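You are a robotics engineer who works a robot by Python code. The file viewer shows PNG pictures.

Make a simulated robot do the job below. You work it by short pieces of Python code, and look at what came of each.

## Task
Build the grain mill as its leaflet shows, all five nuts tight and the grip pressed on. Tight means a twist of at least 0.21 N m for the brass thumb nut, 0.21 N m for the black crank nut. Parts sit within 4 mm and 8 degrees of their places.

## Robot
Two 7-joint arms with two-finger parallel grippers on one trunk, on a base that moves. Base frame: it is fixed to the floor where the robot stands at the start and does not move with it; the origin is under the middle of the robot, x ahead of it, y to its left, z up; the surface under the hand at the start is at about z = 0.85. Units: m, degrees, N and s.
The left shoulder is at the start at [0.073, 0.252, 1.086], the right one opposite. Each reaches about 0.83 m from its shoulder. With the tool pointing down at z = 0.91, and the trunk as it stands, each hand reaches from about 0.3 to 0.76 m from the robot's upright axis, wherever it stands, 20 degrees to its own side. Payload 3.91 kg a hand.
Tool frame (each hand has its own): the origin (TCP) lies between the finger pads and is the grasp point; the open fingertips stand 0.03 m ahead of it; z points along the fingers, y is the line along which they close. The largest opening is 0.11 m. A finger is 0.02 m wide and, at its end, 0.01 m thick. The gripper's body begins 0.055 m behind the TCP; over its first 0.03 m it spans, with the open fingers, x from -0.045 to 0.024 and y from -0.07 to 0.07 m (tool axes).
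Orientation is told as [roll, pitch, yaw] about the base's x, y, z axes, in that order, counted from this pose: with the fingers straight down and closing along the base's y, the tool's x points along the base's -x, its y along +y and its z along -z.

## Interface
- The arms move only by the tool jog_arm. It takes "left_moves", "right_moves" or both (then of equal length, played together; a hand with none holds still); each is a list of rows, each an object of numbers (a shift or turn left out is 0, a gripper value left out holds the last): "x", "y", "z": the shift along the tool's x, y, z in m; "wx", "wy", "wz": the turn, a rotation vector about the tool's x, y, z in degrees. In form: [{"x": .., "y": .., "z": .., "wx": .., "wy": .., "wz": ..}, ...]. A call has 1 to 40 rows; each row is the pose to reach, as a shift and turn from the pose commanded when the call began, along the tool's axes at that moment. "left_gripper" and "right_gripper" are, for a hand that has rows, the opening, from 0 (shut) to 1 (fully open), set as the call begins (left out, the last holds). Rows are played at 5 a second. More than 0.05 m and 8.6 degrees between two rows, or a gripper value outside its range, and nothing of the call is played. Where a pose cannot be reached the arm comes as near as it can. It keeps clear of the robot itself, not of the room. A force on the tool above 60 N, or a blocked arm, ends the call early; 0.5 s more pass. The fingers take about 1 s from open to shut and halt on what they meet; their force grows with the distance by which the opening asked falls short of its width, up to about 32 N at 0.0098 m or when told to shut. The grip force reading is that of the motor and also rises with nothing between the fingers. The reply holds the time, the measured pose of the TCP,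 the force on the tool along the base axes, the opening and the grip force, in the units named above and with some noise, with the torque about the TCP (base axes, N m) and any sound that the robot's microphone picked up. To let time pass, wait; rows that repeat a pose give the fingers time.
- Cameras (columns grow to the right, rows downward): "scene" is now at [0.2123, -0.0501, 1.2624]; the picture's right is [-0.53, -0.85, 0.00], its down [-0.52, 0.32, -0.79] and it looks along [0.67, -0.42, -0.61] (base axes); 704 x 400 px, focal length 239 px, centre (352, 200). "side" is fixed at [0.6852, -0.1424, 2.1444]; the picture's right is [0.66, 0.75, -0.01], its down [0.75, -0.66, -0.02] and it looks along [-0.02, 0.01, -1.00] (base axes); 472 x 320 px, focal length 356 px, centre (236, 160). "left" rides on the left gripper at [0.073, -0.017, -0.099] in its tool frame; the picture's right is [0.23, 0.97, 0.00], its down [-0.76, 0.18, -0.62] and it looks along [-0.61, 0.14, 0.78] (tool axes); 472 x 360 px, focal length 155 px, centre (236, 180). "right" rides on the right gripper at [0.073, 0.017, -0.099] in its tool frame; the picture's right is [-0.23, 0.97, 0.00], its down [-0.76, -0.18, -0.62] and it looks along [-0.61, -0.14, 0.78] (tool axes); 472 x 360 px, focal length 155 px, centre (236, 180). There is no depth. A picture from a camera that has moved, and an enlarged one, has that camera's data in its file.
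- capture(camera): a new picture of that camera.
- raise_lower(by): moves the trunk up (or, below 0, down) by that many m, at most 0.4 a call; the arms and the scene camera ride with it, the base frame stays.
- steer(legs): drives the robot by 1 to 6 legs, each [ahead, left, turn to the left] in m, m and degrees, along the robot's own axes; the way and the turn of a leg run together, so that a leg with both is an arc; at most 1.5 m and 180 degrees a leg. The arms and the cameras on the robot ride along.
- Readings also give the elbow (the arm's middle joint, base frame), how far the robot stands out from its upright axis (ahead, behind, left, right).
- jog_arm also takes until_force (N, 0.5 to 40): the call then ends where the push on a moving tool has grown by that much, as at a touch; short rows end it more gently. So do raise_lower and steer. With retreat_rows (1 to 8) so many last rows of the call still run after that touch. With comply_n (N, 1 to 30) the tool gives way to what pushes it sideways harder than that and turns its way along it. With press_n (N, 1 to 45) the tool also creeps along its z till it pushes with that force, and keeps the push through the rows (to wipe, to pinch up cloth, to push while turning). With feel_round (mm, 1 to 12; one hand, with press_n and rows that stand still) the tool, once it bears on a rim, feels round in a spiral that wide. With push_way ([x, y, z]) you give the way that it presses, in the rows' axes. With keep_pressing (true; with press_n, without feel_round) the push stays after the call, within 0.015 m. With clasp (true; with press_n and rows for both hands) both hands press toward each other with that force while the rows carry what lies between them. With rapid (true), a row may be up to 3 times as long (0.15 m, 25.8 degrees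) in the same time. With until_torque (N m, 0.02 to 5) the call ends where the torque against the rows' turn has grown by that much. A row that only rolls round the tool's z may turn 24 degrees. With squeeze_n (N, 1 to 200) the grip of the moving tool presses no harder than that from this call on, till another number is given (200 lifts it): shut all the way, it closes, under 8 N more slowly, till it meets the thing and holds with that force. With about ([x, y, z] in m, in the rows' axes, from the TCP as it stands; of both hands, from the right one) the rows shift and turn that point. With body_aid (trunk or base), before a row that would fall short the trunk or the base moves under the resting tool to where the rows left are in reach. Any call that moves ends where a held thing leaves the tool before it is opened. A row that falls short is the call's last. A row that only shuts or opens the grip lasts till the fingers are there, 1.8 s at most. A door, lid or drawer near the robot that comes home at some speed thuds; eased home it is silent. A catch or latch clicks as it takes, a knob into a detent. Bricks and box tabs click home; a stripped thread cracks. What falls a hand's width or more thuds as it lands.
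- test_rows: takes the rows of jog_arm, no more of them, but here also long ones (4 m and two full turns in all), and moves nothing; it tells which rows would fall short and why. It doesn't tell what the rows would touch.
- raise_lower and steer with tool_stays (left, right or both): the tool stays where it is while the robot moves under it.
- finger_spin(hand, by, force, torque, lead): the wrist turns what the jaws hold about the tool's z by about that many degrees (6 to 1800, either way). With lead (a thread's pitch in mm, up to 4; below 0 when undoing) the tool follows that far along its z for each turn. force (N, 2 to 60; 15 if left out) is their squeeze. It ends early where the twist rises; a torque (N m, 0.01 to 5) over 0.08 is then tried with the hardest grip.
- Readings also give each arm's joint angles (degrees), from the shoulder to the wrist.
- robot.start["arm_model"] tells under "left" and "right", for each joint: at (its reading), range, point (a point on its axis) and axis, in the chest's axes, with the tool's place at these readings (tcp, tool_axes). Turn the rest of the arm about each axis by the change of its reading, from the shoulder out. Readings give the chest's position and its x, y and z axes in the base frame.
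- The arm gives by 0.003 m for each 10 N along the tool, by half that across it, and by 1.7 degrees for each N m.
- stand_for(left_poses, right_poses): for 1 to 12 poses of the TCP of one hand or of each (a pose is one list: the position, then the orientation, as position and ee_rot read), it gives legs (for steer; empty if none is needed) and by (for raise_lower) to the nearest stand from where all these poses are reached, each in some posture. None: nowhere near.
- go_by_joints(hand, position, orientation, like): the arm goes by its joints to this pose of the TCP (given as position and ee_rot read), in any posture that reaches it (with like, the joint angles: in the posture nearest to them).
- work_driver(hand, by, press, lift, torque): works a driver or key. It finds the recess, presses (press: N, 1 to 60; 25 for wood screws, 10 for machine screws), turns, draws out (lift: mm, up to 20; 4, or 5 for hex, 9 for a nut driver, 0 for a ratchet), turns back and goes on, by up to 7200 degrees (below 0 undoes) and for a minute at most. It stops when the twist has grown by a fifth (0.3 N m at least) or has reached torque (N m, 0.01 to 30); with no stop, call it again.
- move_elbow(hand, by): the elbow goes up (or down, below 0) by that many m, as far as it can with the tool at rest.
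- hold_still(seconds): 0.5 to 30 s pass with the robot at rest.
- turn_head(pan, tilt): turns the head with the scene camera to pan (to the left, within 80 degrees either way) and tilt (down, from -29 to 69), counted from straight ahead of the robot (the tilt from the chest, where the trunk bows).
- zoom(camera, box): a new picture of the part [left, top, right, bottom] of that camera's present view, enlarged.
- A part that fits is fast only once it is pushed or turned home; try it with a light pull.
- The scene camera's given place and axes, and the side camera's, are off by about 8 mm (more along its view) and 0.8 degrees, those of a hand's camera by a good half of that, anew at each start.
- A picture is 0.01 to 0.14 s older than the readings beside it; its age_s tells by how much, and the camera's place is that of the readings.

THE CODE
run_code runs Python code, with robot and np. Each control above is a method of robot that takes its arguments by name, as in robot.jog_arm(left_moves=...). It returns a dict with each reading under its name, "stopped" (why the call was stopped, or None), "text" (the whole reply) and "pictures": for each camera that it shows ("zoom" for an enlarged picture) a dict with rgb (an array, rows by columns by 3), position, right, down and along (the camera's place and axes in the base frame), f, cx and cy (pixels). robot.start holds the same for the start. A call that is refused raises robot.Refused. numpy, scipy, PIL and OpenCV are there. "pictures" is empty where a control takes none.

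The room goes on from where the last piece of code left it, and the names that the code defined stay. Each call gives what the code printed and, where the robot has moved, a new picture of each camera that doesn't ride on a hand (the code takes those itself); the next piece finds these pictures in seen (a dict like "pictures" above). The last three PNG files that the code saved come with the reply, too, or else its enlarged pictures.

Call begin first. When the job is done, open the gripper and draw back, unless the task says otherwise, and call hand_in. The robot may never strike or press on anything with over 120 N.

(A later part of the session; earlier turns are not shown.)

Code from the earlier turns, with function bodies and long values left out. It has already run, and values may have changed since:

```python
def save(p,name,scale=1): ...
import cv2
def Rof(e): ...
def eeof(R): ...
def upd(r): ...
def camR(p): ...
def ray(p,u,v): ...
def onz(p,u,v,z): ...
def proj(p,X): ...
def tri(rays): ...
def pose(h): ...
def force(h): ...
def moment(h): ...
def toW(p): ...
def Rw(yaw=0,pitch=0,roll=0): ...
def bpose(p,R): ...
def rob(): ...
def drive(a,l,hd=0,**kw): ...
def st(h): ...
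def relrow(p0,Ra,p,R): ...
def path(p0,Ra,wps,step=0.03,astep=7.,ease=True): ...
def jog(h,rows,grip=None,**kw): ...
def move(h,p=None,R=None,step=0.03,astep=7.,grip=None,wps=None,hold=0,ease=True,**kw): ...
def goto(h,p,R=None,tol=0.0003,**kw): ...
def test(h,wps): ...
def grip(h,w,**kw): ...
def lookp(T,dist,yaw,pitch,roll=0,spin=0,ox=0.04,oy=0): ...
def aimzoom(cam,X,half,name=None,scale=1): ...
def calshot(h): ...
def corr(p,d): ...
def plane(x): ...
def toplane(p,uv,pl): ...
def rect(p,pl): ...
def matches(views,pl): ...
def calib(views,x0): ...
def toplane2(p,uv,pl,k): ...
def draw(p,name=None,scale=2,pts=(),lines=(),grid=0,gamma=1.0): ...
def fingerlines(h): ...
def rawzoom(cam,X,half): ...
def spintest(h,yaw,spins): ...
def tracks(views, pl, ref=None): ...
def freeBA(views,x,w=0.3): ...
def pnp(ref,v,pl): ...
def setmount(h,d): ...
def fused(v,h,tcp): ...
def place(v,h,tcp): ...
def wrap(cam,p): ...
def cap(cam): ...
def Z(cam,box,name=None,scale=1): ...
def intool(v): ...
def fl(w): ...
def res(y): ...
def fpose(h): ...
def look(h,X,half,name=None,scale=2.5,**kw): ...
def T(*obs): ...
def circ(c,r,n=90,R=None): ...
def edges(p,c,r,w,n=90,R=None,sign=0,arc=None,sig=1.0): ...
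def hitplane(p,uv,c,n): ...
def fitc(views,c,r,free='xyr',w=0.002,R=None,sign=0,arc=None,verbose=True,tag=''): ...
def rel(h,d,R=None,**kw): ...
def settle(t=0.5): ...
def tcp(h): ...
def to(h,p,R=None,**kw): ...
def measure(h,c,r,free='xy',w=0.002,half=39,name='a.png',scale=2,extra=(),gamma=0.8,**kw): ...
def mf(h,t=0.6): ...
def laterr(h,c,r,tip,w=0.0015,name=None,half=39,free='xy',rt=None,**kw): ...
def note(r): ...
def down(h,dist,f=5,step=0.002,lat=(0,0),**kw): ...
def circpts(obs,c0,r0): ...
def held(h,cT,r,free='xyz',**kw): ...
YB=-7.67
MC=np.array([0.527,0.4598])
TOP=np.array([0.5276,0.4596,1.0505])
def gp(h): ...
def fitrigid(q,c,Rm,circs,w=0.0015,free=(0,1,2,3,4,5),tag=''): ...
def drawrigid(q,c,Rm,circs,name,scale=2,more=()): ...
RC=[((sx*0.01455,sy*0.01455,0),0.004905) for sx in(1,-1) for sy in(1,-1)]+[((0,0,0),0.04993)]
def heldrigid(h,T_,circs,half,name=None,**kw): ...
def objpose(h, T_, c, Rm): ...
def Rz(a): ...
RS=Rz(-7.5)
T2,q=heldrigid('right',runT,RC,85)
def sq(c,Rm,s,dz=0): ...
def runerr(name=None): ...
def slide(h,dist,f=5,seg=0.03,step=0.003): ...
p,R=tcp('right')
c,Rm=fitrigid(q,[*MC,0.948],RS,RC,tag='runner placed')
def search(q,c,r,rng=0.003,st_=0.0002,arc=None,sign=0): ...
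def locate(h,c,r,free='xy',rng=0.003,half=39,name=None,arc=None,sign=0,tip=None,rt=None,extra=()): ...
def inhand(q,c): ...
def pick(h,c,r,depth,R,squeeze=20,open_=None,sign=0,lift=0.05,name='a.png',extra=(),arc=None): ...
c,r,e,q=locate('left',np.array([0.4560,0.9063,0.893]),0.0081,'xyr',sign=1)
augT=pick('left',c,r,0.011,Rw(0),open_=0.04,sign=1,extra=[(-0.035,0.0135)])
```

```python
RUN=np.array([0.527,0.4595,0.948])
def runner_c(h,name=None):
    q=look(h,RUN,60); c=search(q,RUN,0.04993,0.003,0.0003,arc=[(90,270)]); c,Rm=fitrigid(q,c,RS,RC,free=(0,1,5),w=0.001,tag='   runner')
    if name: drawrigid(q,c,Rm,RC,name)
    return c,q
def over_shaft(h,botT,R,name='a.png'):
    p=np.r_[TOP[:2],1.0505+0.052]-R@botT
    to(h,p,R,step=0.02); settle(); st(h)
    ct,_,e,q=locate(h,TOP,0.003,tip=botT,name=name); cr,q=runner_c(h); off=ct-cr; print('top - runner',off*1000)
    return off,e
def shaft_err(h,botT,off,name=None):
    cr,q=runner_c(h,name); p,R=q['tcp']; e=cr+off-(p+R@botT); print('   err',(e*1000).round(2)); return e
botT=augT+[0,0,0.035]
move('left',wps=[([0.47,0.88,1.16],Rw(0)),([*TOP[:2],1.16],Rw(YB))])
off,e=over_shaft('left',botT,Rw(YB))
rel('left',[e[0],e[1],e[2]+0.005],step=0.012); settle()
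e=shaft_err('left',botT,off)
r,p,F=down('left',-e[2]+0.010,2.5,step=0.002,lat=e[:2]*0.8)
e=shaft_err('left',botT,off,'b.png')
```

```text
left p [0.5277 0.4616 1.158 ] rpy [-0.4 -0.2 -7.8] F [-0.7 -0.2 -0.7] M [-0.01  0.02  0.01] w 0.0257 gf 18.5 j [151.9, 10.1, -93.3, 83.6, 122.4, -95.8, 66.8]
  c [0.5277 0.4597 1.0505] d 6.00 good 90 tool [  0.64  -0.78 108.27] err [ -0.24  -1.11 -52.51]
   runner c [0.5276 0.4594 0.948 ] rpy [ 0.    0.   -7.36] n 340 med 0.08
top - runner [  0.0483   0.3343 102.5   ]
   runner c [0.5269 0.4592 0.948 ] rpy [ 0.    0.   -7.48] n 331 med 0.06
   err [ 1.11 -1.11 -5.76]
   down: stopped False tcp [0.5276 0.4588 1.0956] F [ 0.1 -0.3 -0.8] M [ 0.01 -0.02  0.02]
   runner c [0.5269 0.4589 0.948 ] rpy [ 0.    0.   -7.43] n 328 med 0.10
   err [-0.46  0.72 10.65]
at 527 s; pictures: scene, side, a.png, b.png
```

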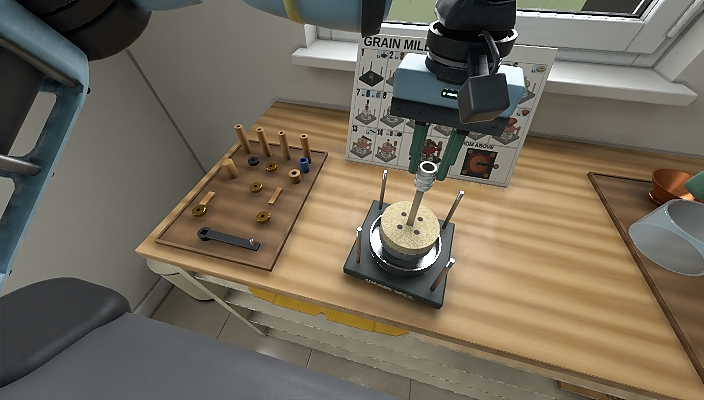

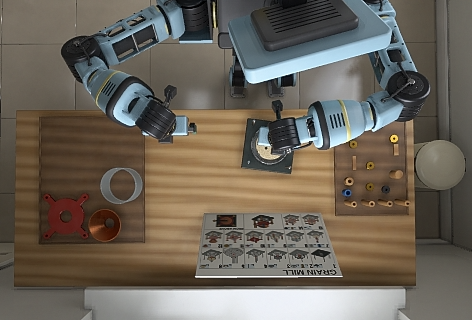

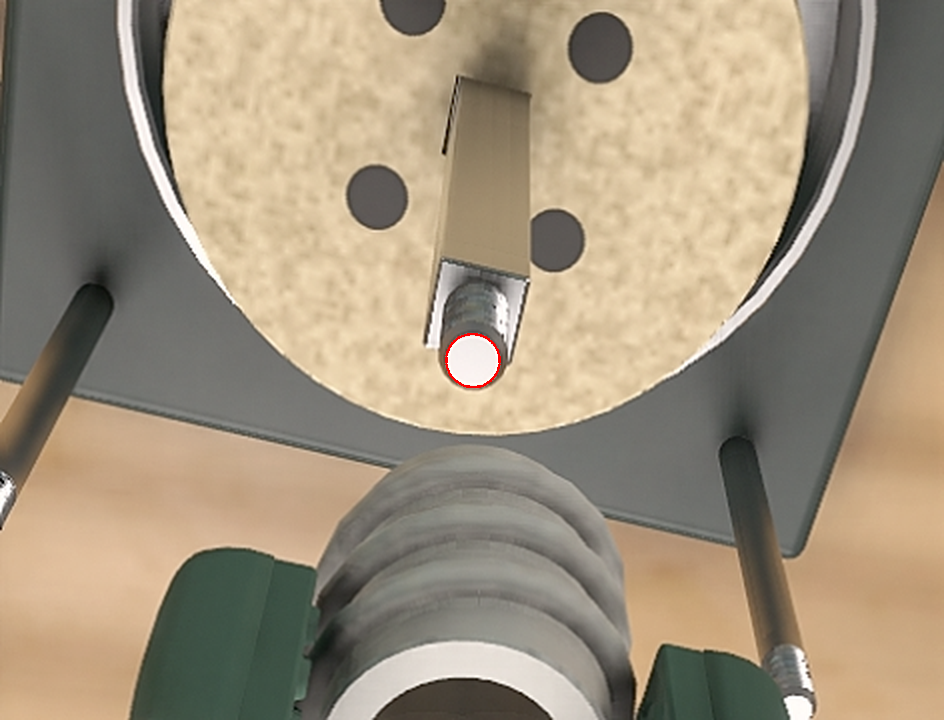

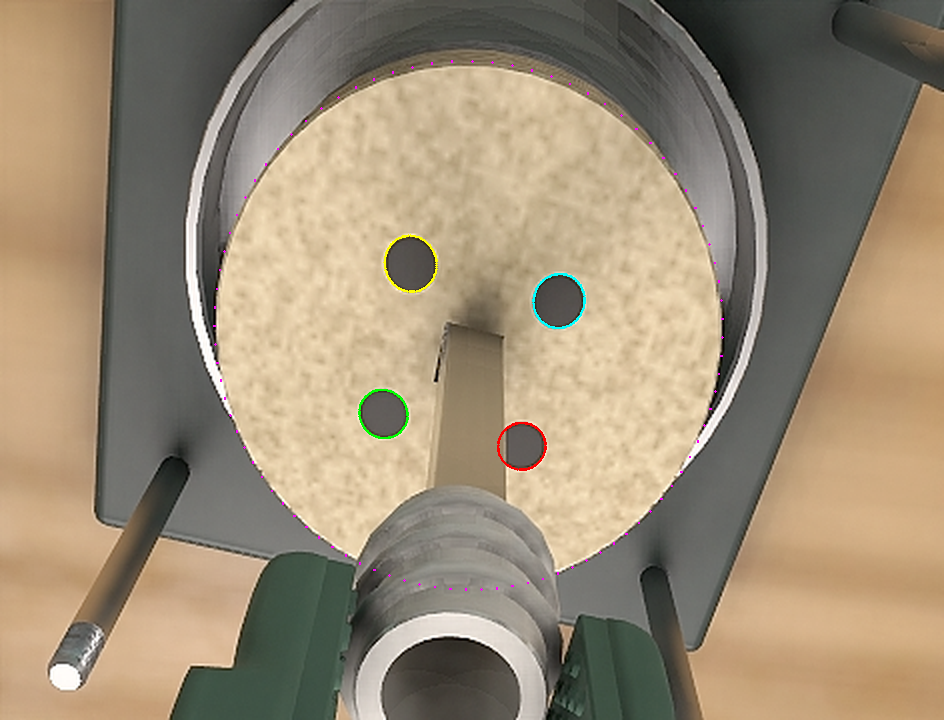

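```python
def thread_on(h,botT,off,e,tries=4):
    for i in range(tries):
        r,p,F=down(h,max(0.004,0.0145+0.007-e[2]),2.5,step=0.001,lat=e[:2]*0.7)
        e=shaft_err(h,botT,off)
        if not r['stopped']: return True,e
        rel(h,[e[0]*0.7,e[1]*0.7,0.002]); settle(); e=shaft_err(h,botT,off)
    return False,e
ok,e=thread_on('left',botT,off,e); print(ok)
if ok:
    p,R=tcp('left'); zb=(p+R@botT)[2]
    r,p,F=slide('left',zb-0.948-0.006,4,seg=0.04)
    if not r['stopped']: r,p,F=down('left',0.012,4,step=0.001)
    print('bottom',p[2]-botT[2],'tcp-top',p[2]+0.055-1.0505)
look('scene',[*MC,0.97],70,'a.png',1.5)
```

```text
down: stopped False tcp [0.5283 0.4607 1.086 ] F [-0.2 -0.2 -0.2] M [-0.01 -0.02 -0.01]
   runner c [0.5277 0.4595 0.948 ] rpy [ 0.    0.   -7.38] n 325 med 0.08
   err [-0.45 -0.5  20.23]
True
   down: stopped False tcp [0.5275 0.4598 1.0457] F [-0.  -0.4 -0.1] M [ 0.03 -0.    0.01]
   down: stopped False tcp [0.5277 0.4611 1.0104] F [ 0.7 -0.   0.2] M [-0.01 -0.01 -0.01]
  >> stopped in row 9 (left hand): force
   down: stopped True tcp [0.5287 0.4606 1.0031] F [-0.5 -0.3  0. ] M [ 0.01  0.06 -0.01]
bottom 0.947294705883719 tcp-top 0.007550253606385837
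at 541 s; pictures: scene, side, a.png
```

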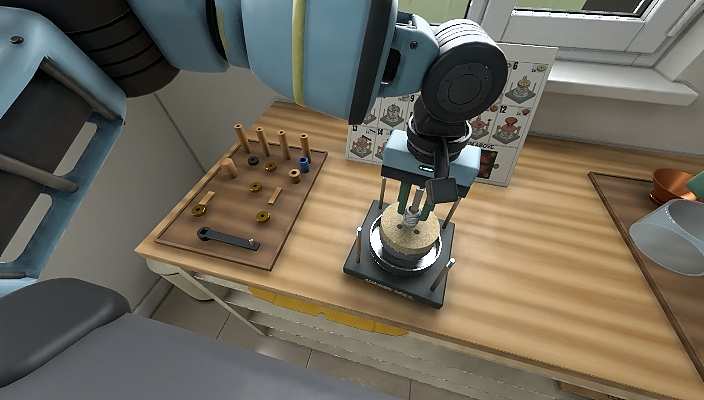

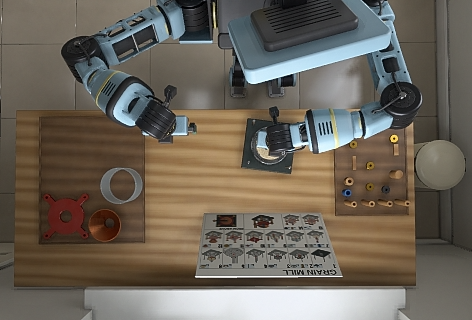

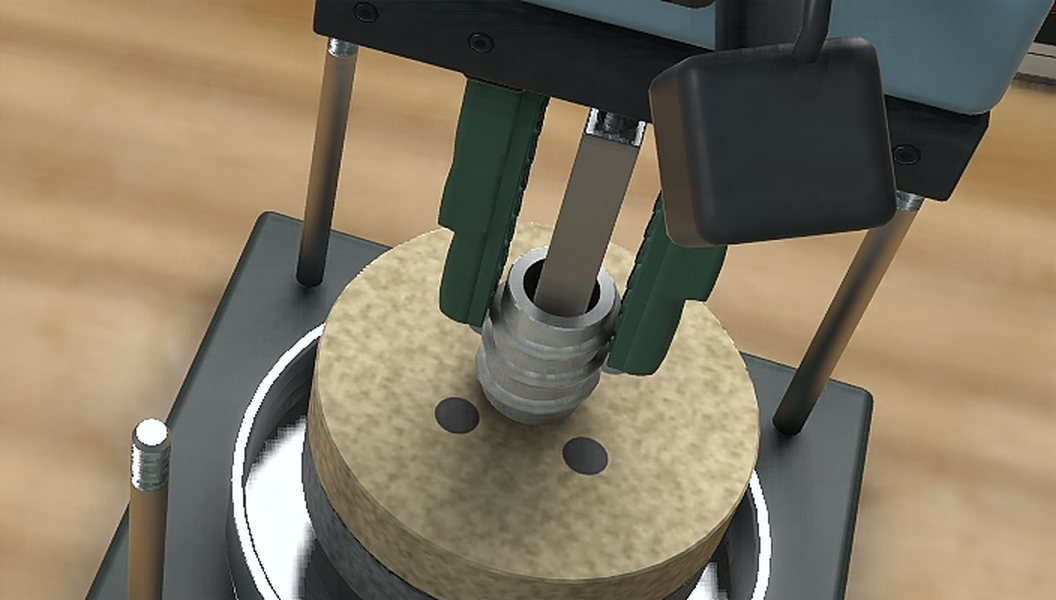

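```python
grip('left',0.042); rel('left',[0,0,0.12],step=0.02)
c=np.array([0.6946,0.7324,0.893])
print(test('left',[([c[0],c[1],1.05],Rw(0)),([c[0],c[1],0.905],Rw(0))]))
move('left',wps=[([0.60,0.70,1.12],Rw(0)),([c[0],c[1],1.02],Rw(0))]); to('left',[c[0],c[1],0.965],Rw(0),step=0.02); settle(); st('left')
c,r,e,q=locate('left',c,0.0081,'xyr',sign=1,name='a.png',extra=[(-0.035,0.0114)])
```

```text
every row is in reach
left p [0.6956 0.7314 0.9668] rpy [ 0.2 -0.3  0.2] F [ 0.7 -0.3 -0.2] M [ 0.01 -0.    0.  ] w 0.0415 gf 0.0 j [131.3, 34.9, -105.6, 72.1, 102.2, -85.5, 35.6]
  c [0.6949 0.731  0.893 ] d 16.24 good 90 tool [ 0.74 -1.39 73.37] err [ -0.35  -1.12 -73.37]
at 550 s; pictures: scene, side, a.png
```

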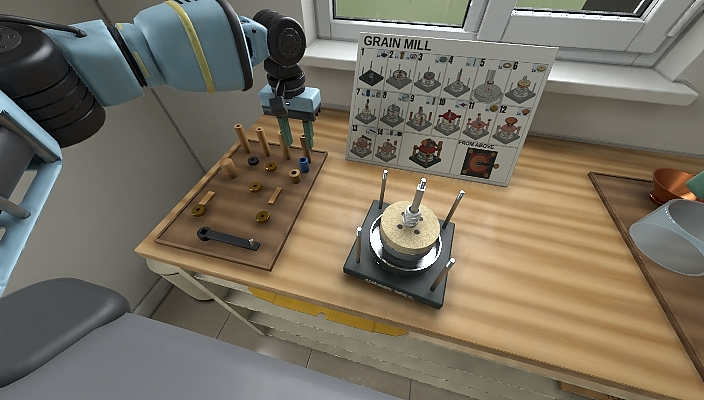

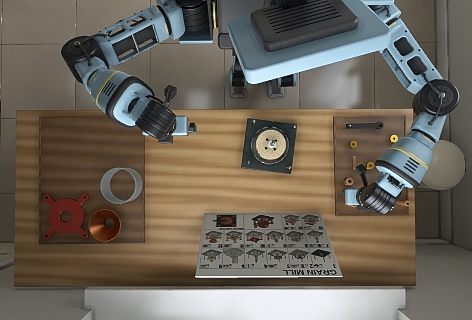

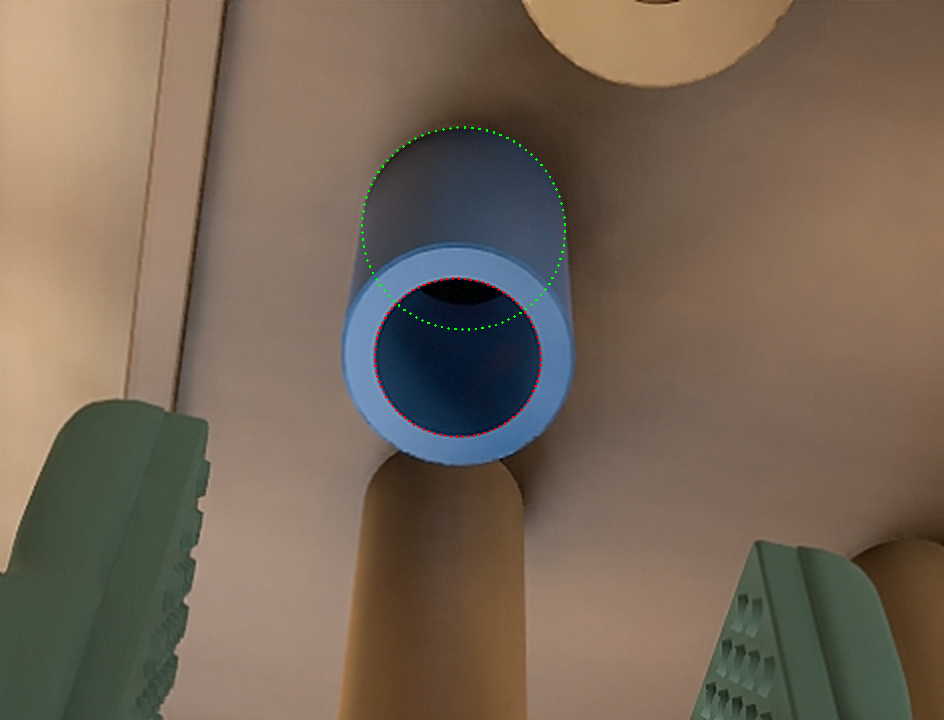

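```python
slT=pick('left',c,r,0.014,Rw(0),open_=0.038,sign=1,extra=[(-0.035,0.0114)],lift=0.09)
botT=slT+[0,0,0.035]
move('left',wps=[([0.66,0.72,1.16],Rw(0)),([*TOP[:2],1.16],Rw(YB))])
off,e=over_shaft('left',botT,Rw(YB),'b.png')
```

```text
c [0.6949 0.731  0.893 ] d 16.24 good 90 tool [ 0.75 -1.38 73.37] err [ -0.36  -1.12 -73.37]
  c [0.6949 0.7316 0.893 ] d 16.24 good 90 tool [-0.86  0.46 35.58] err [  0.78   0.52 -35.58]
   down: stopped False tcp [0.6957 0.7319 0.9091] F [ 0.1 -0.1  0.1] M [-0.03 -0.01  0.  ]
  c [0.6957 0.7319 0.893 ] d 16.24 good 90 tool [-0.07 -0.06 16.06] err [  0.04  -0.04 -16.06]
left p [0.6956 0.7318 0.9094] rpy [0.1 0.1 0.1] F [-0.3 -0.5 -0.3] M [-0.01 -0.01  0.01] w 0.0207 gf 17.8 j [125.3, 34.7, -105.8, 71.9, 99.2, -80.8, 35.9]
  c [0.6957 0.732  0.893 ] d 16.24 good 90 tool [-0.05 -0.03 16.06] err [  0.02  -0.01 -16.06]
  c [0.6948 0.7313 0.9843] d 16.24 good 90 tool [-0.04 -0.02 16.06] err [  0.01   0.01 -16.06]
left p [0.6945 0.7313 1.0008] rpy [0.1 0.1 0.1] F [ 0.   0.1 -0.9] M [-0.02  0.01 -0.03] w 0.0207 gf 18.4 j [132.0, 34.6, -101.1, 70.6, 101.6, -90.9, 35.3]
left p [0.5259 0.4596 1.1541] rpy [ 0.1  0.2 -7.8] F [-0.3  0.1 -0.8] M [ 0.    0.04 -0.01] w 0.0207 gf 17.5 j [151.9, 9.7, -93.7, 83.9, 122.6, -95.6, 67.1]
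  c [0.5269 0.4603 1.0505] d 6.00 good 90 tool [ -0.96   0.6  103.63] err [  0.89   0.56 -52.57]
   runner c [0.5267 0.4601 0.948 ] rpy [ 0.    0.   -7.45] n 332 med 0.09
top - runner [  0.2673   0.2434 102.5   ]
at 564 s; pictures: scene, side, a.png, b.png
```

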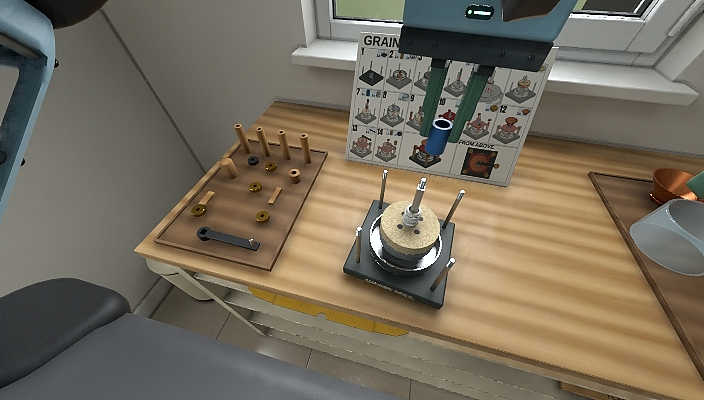

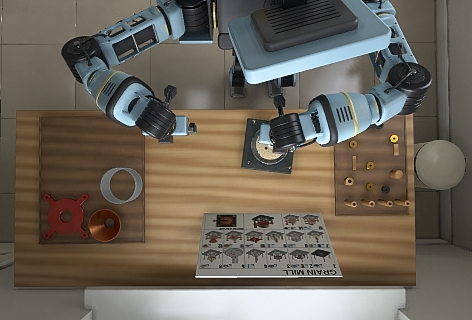

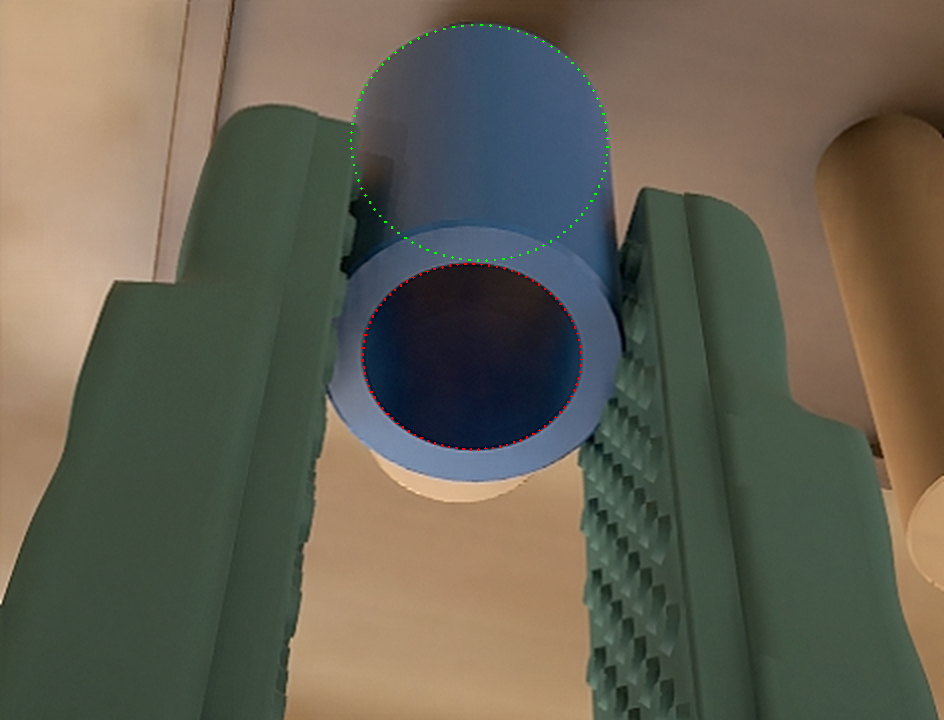

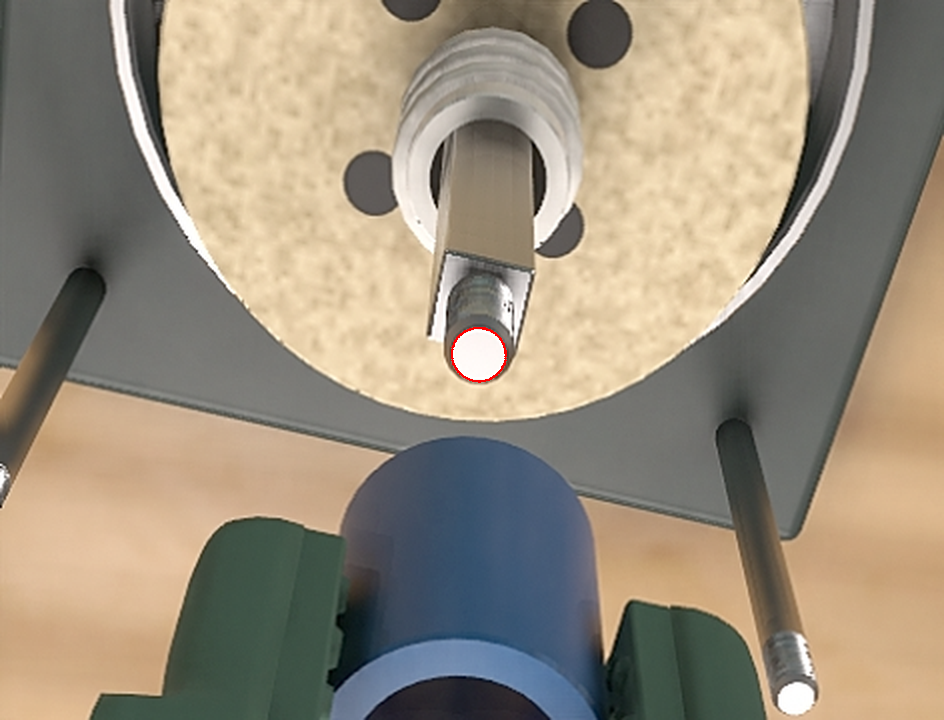

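```python
rel('left',[e[0],e[1],e[2]+0.005],step=0.012); settle()
e=shaft_err('left',botT,off)
r,p,F=down('left',-e[2]+0.010,2.5,step=0.002,lat=e[:2]*0.8)
e=shaft_err('left',botT,off)
ok,e=thread_on('left',botT,off,e); print(ok)
if ok:
    p,R=tcp('left'); zb=(p+R@botT)[2]
    r,p,F=slide('left',zb-0.983-0.006,4,seg=0.05)
    if not r['stopped']: r,p,F=down('left',0.012,4,step=0.001)
    print('bottom',p[2]-botT[2])
look('scene',[*MC,0.99],70,'a.png',1.5)
```

```text
runner c [0.5272 0.4595 0.948 ] rpy [ 0.    0.   -7.49] n 313 med 0.08
   err [ 0.25  0.41 -5.9 ]
   down: stopped False tcp [0.5271 0.4594 1.0905] F [ 0.  -0.   0.1] M [0.03 0.01 0.  ]
   runner c [0.5269 0.4595 0.948 ] rpy [ 0.    0.   -7.48] n 305 med 0.09
   err [ 0.14  0.26 11.03]
   down: stopped False tcp [0.5283 0.4602 1.0802] F [-0.2  0.1  0.4] M [0.05 0.05 0.02]
   runner c [0.5273 0.4601 0.948 ] rpy [ 0.    0.   -7.45] n 301 med 0.09
   err [-0.7   0.08 21.31]
True
   down: stopped False tcp [0.5272 0.4603 1.0391] F [0.4 0.1 0. ] M [ 0.01 -0.04  0.05]
  >> stopped in row 9 (left hand): force
   down: stopped True tcp [0.5273 0.4594 1.0347] F [-0.2 -0.1  0.5] M [0.   0.01 0.  ]
bottom 0.9836525331760793
at 580 s; pictures: scene, side, a.png
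```

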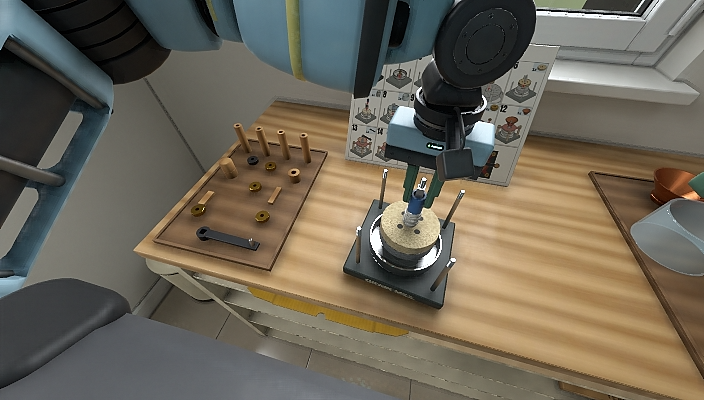

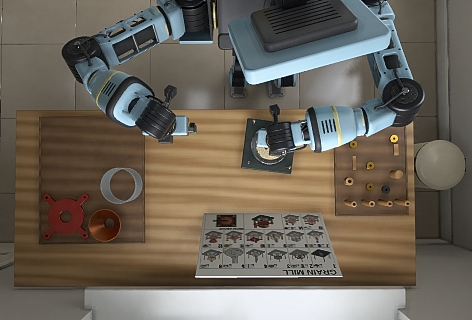

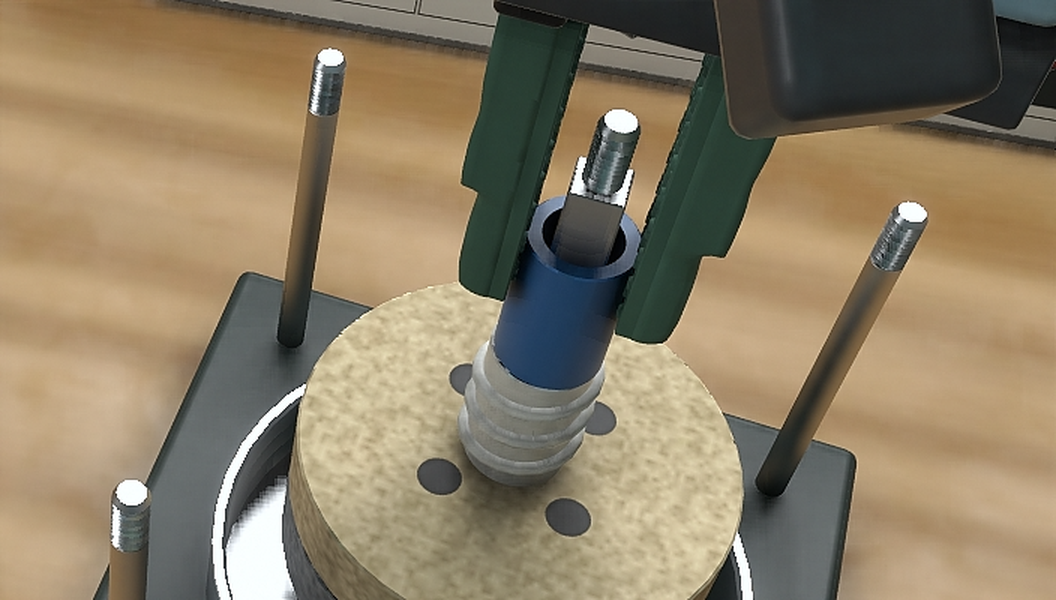

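```python
grip('left',0.04); rel('left',[0,0,0.09],step=0.02)
move('left',[0.50,0.70,1.14],Rw(-10))
drive(0.075,0.14); upd(robot.turn_head(pan=-20,tilt=45))
c=np.array([0.6622,-0.0583,0.9362]); RR=Rw(-135,30); rad=RR[:,1]
GT=np.array([0,0,0.03])
def ringpose(c,depth,R=RR): return np.array(c)+R[:,1]*0.0604-[0,0,depth-0.005]-R@GT-R[:,0]*[1,1,0]*(-0.004),R
print(test('right',[([0.62,-0.1,1.1],Rw(-70,10)),ringpose(c,-0.08),ringpose(c,0.02)]))
move('right',wps=[([0.62,-0.1,1.1],Rw(-70,10)),ringpose(c,-0.08)],grip=0.025/0.11); 
to('right',*ringpose(c,-0.02),step=0.015); settle(); st('right')
RGC=[((0,0,0),0.0618),((0,0,0),0.0588)]
q=look('right',c,95); cc=search(q,c,0.0618,0.004,0.0004); cc,r=fitc(q,cc,0.0618,'xyr',w=0.001); fitc(q,cc,0.0588,'xyr',w=0.001)
draw(q,'a.png',2.5,lines=[circ(cc,r),circ(cc-[0,0,0.078],r)],gamma=0.8)
```

```text
drive None [ 0.0779  0.1425 -0.3   ]
every row is in reach
right p [ 0.6981 -0.1088  0.9865] rpy [   0.    30.2 -135.1] F [ 0.1 -0.9 -0.2] M [-0.02  0.02  0.02] w 0.0254 gf 0.0 j [130.3, 50.3, -100.5, 91.2, -79.8, 58.2, -5.8]
 c [ 0.6614 -0.0576  0.9362] d 123.15 n 74 in 1.00 med 0.04
 c [ 0.6613 -0.0576  0.9362] d 115.47 n 76 in 1.00 med 0.04
at 597 s; pictures: scene, side, a.png
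```

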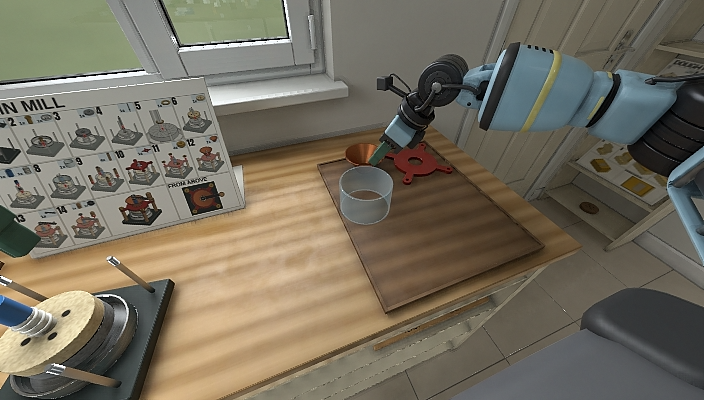

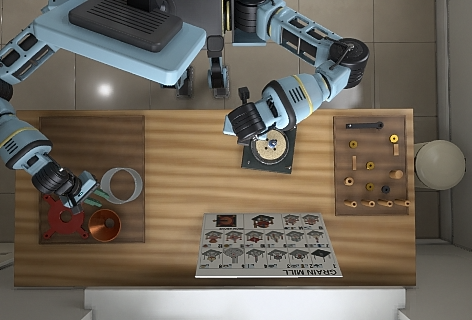

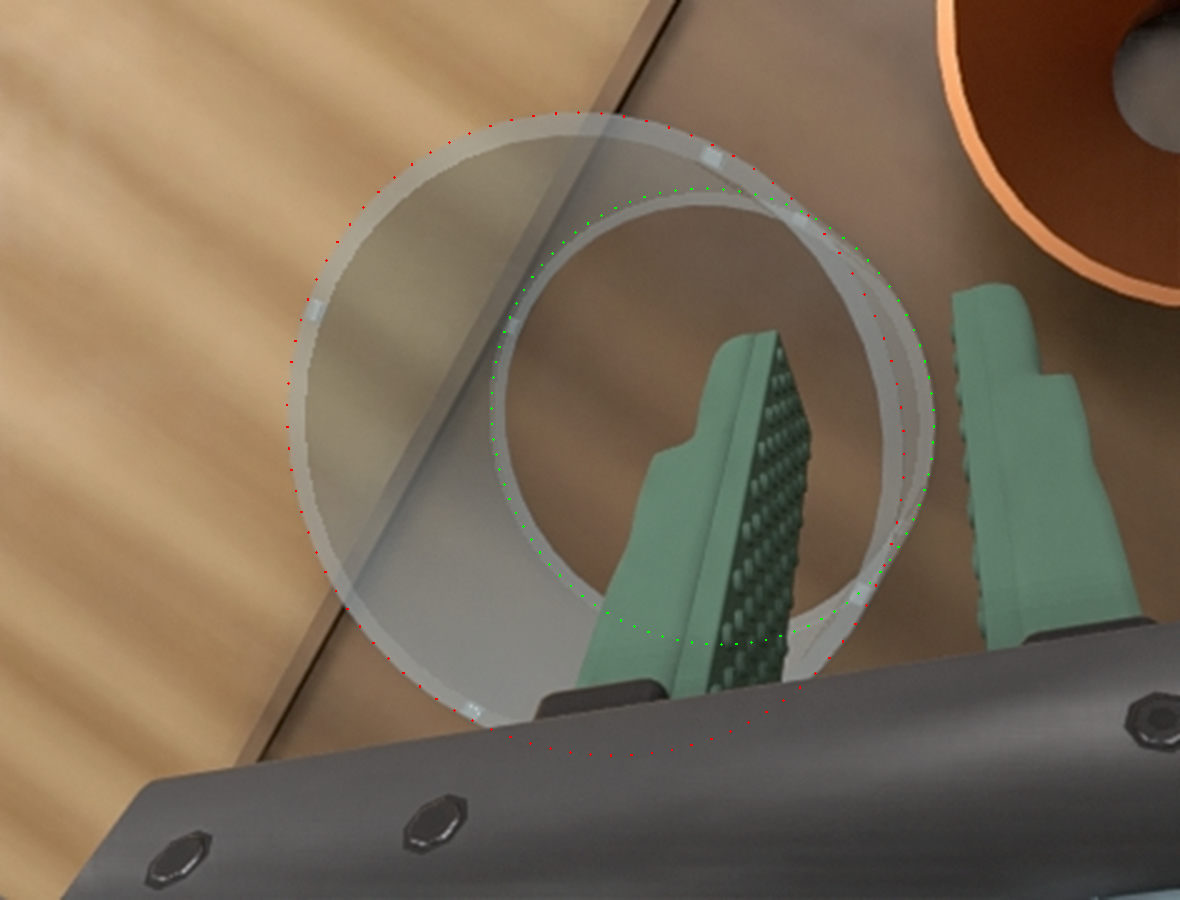

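```python
def ringpose(c,depth,R=RR): return np.array(c)+R[:,1]*0.0594-[0,0,depth-0.005]-R@GT-R[:,0]*[1,1,0]*(-0.004),R
RGC=[((0,0,0),0.0616),((0,0,0),0.05775),((0,0,-0.078),0.05775)]
d=ringpose(cc,0.020)[0]-q['tcp'][0]
r,p,F=down('right',-d[2],3,step=0.004,lat=d[:2])
q=look('right',cc,105); cc=search(q,cc,0.0616,0.003,0.0004); cc,Rm=fitrigid(q,cc,np.eye(3),RGC,w=0.001,free=(0,1,2,3,4),tag='ring'); d=ringpose(cc,0.020)[0]-q['tcp'][0]; print(d*1000)
if np.abs(d[:2]).max()>0.0012: rel('right',[d[0],d[1],0]); settle()
grip('right',0,squeeze_n=200); print(mf('right')); st('right')
q=look('right',cc,105); cc=search(q,cc,0.0616,0.003,0.0004); cc,Rm=fitrigid(q,cc,np.eye(3),RGC,w=0.001,free=(0,1,2,3,4),tag='gripped'); p,R=q['tcp']; ringT=(R.T@(cc-p),R.T@Rm)
rel('right',[0,0,0.015],step=0.003); print(mf('right',1.0)); st('right')
ringT,q=heldrigid('right',ringT,RGC,105,'a.png',w=0.002,free=(0,1,2,3,4))
```

```text
down: stopped False tcp [ 0.6948 -0.1064  0.9478] F [ 0.1 -0.1  0.2] M [0.02 0.01 0.02]
ring c [ 0.6622 -0.0565  0.936 ] rpy [-0.14  0.16 -0.  ] n 456 med 0.04
[ 1.3272 -0.3507 -0.7362]
[-0.0653 -0.2294  0.24  ]
right p [ 0.6956 -0.1074  0.9485] rpy [  -0.2   30.1 -135.3] F [-0.5 -0.4  0.5] M [-0.05 -0.02  0.  ] w 0.0045 gf 31.8 j [125.1, 50.3, -101.5, 91.7, -82.8, 53.8, -5.5]
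gripped c [ 0.6611 -0.0582  0.9364] rpy [-0.    0.84 -0.  ] n 410 med 0.05
[-0.1701  0.1037 -1.49  ]
right p [ 0.6952 -0.1081  0.9626] rpy [  -0.2   30.1 -135.3] F [-1.   0.3 -2. ] M [-0.07 -0.05  0.03] w 0.0045 gf 32.3 j [126.3, 50.3, -100.7, 91.7, -82.1, 55.4, -5.4]
 c [ 0.6609 -0.0587  0.9516] rpy [0.17 0.8  0.  ] n 439 med 0.10
   in tool [  2.9081 -59.0617  14.8325]
at 605 s; pictures: scene, side, a.png
```

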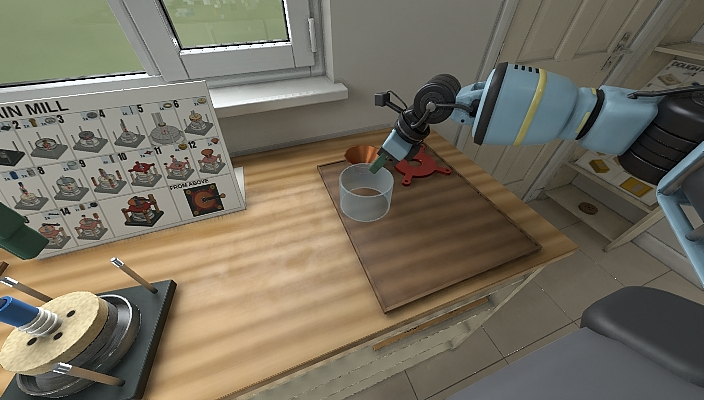

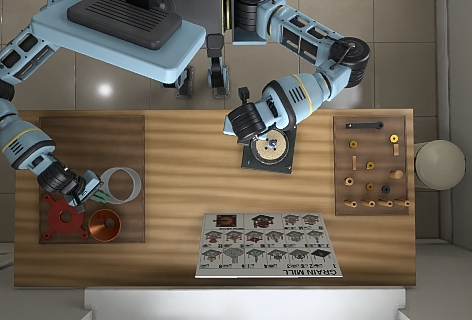

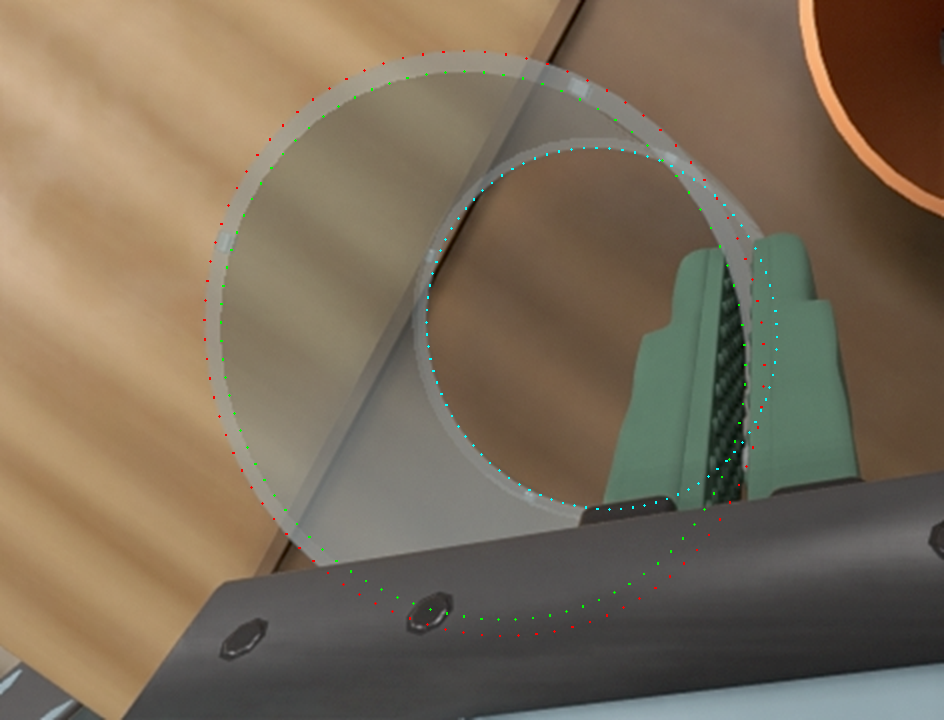

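```python
move('right',wps=[objpose('right',ringT,[0.66,-0.058,1.05],Rz(0)),objpose('right',ringT,[0.55,-0.10,1.16],Rz(YB))],step=0.022); st('right')
drive(0.075,0.56); upd(robot.turn_head(pan=-10,tilt=45))
ws=[objpose('right',ringT,[*MC,z],Rz(YB)) for z in(1.16,1.05,0.965)]
print(test('right',ws))
to('right',*ws[0],step=0.02); settle(); st('right')
ringT,q=heldrigid('right',ringT,RGC,105,'a.png',w=0.002,free=(0,1,2,3,4))
```

```text
right p [ 0.5776 -0.1509  1.1695] rpy [   0.2   30.6 -142.2] F [-0.3  0.  -0.7] M [-0.12 -0.03 -0.03] w 0.0045 gf 31.8 j [150.2, 63.9, -91.9, 107.5, -72.7, 80.8, 9.1]
drive None [0.0745 0.5567 0.3   ]
every row is in reach
right p [0.5559 0.4073 1.1713] rpy [   0.8   30.5 -142.5] F [ 0.3 -0.1 -1.8] M [-0.09 -0.03  0.  ] w 0.0045 gf 31.8 j [151.4, 48.3, -91.2, 113.6, -76.1, 76.5, 31.7]
 c [0.5279 0.4591 1.1599] rpy [-0.06 -0.16 -7.66] n 442 med 0.10
   in tool [  2.7428 -59.0021  14.7228]
at 617 s; pictures: scene, side, a.png
```

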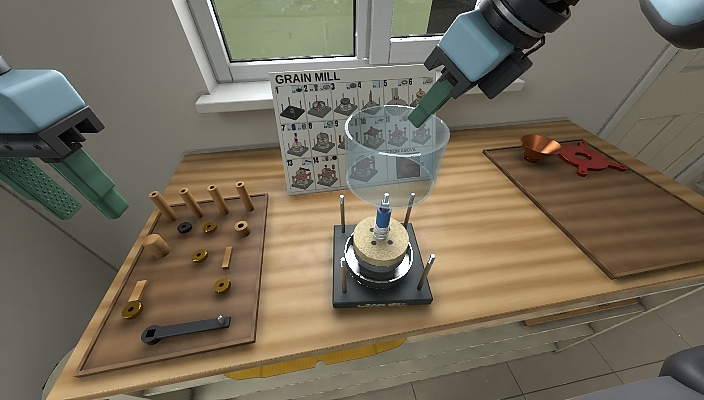

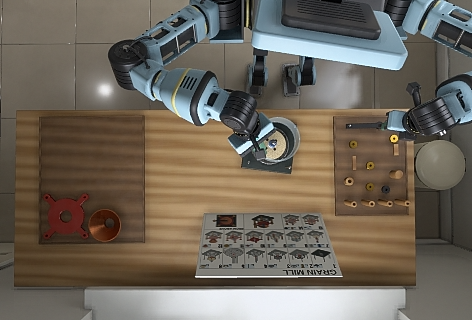

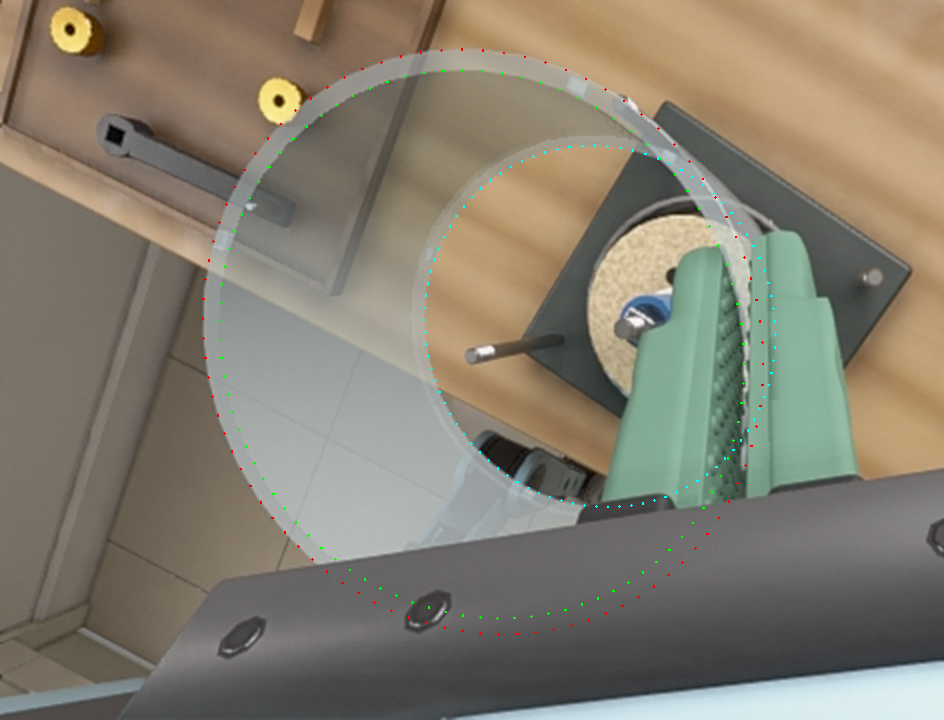

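```python
to('right',*objpose('right',ringT,[*MC,1.04],Rz(YB)),step=0.015); settle()
p,R=tcp('right'); c=p+R@ringT[0]; d=np.r_[MC,0.984]-c
r,p,F=down('right',-d[2],3,step=0.004,lat=d[:2])
ringT,q=heldrigid('right',ringT,RGC,105,None,w=0.0015,free=(0,1,2,3,4))
p,R=q['tcp']; cb=p+R@(ringT[0]+ringT[1]@[0,0,-0.078])
cr,Rm=fitrigid(q,search(q,RUN,0.04993,0.003,0.0003),RS,RC,free=(0,1,5),w=0.001,tag='runner'); print('bottom',cb,'err',(cr-cb)*1000)
draw(q,'a.png',2.5,lines=[circ(cb,0.0616),circ(cr,0.04993),circ([*cr[:2],0.899],0.0665),circ([*cr[:2],0.899],0.0635)],gamma=0.8)
look('scene',[*MC,0.93],80,'b.png',2)
```

```text
down: stopped False tcp [0.5557 0.4106 0.9955] F [ 0.2 -0.2 -1.4] M [-0.04 -0.    0.01]
 c [0.5278 0.4635 0.984 ] rpy [ 0.12  0.41 -7.59] n 383 med 0.10
   in tool [  2.7718 -59.0267  14.7955]
runner c [0.5268 0.4596 0.948 ] rpy [ 0.    0.   -7.49] n 280 med 0.06
bottom [0.5273 0.4638 0.906 ] err [-0.437  -4.1734 41.9865]
at 624 s; pictures: scene, side, a.png, b.png
```

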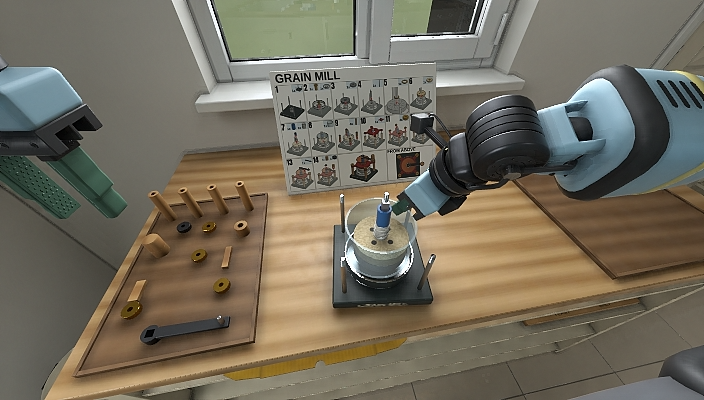

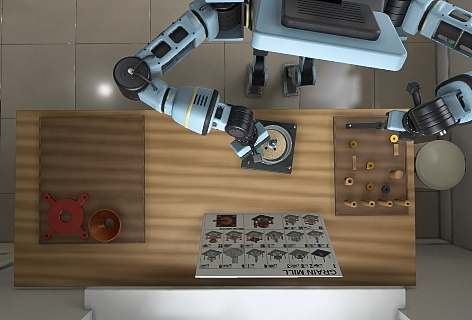

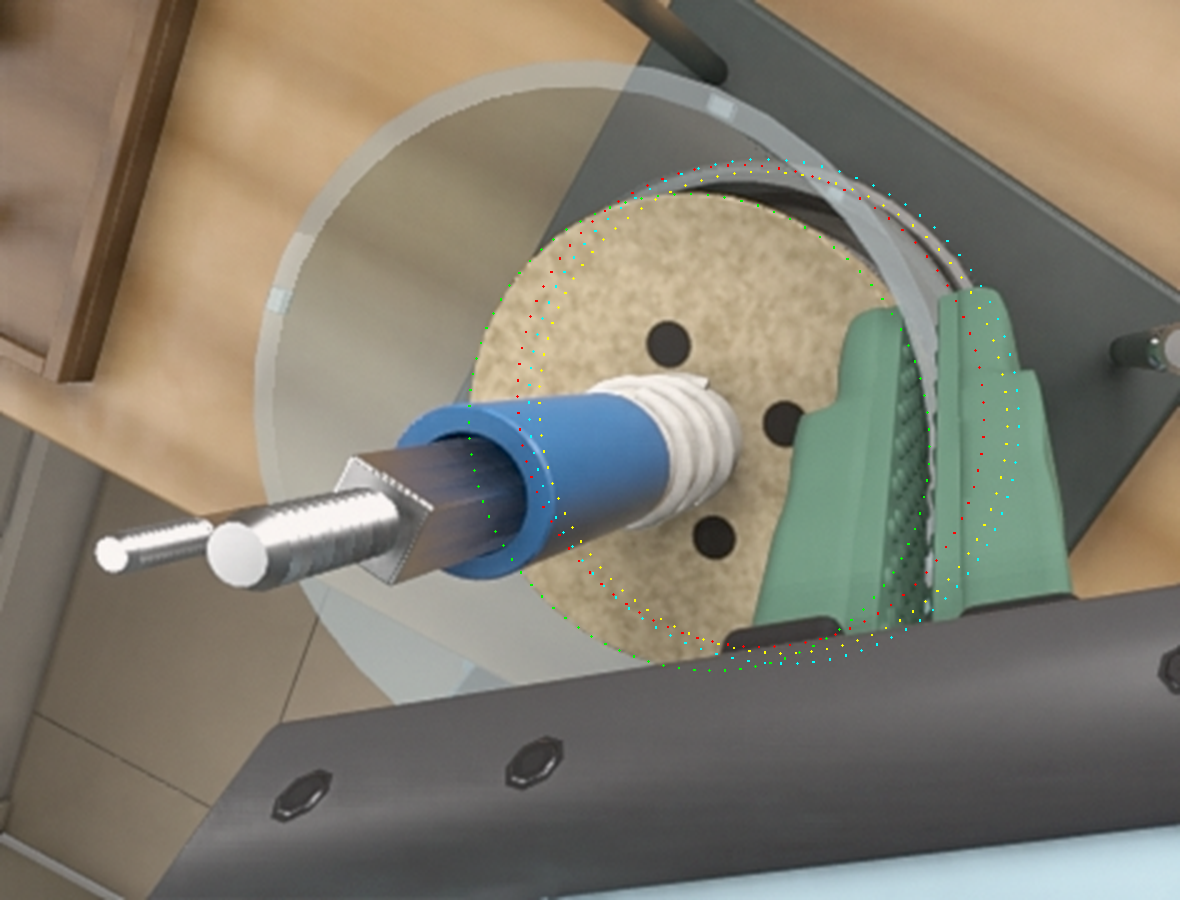

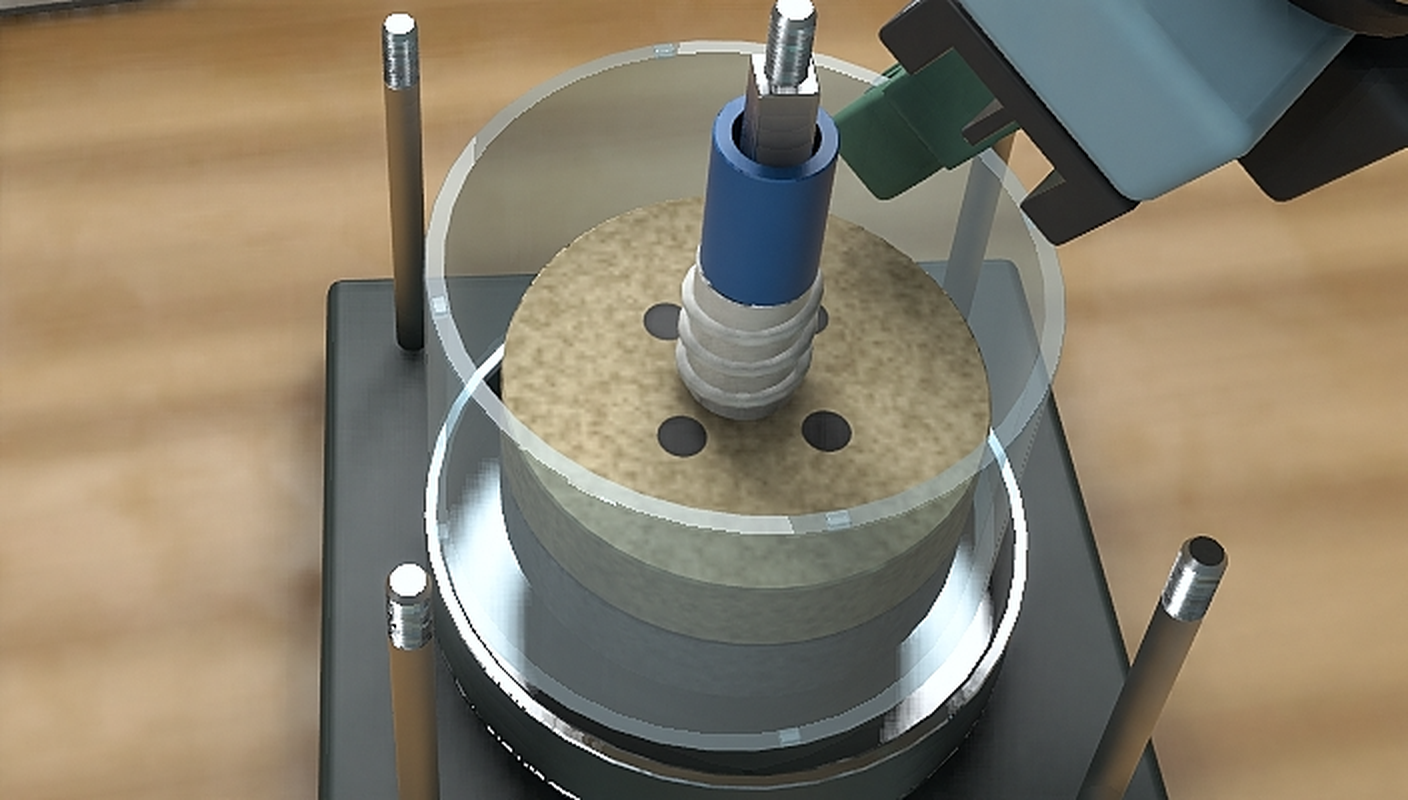

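```python
def ringerr():
    p,R=tcp('right'); q=look('right',p+R@ringT[0],105); p,R=q['tcp']; cb=p+R@(ringT[0]+ringT[1]@[0,0,-0.078])
    cr,Rm=fitrigid(q,search(q,RUN,0.04993,0.003,0.0003),RS,RC,free=(0,1,5),w=0.001,tag='runner'); print('bottom',cb,'err',(cr-cb)*1000); return cr-cb,q
e=cr-cb
rel('right',[e[0],e[1],-0.002]); settle(); e,q=ringerr()
if np.abs(e[:2]).max()>0.001: rel('right',[e[0]*.8,e[1]*.8,0]); settle(); e,q=ringerr()
r,p,F=down('right',0.022,3,step=0.001,lat=e[:2]*0.5); e,q=ringerr()
look('scene',[*MC,0.93],80,'b.png',2)
```

```text
runner c [0.5275 0.4587 0.948 ] rpy [ 0.    0.   -7.51] n 292 med 0.06
bottom [0.5271 0.4579 0.9037] err [ 0.3237  0.7635 44.3242]
  >> stopped in row 18 (right hand): force
   down: stopped True tcp [0.5546 0.4046 0.9771] F [ 0.5 -0.9 -0. ] M [-0.07 -0.03  0.  ]
runner c [0.5275 0.4586 0.948 ] rpy [ 0.    0.   -7.74] n 267 med 0.06
bottom [0.5264 0.4577 0.8875] err [ 1.0538  0.9314 60.4686]
at 630 s; pictures: scene, side, b.png
```

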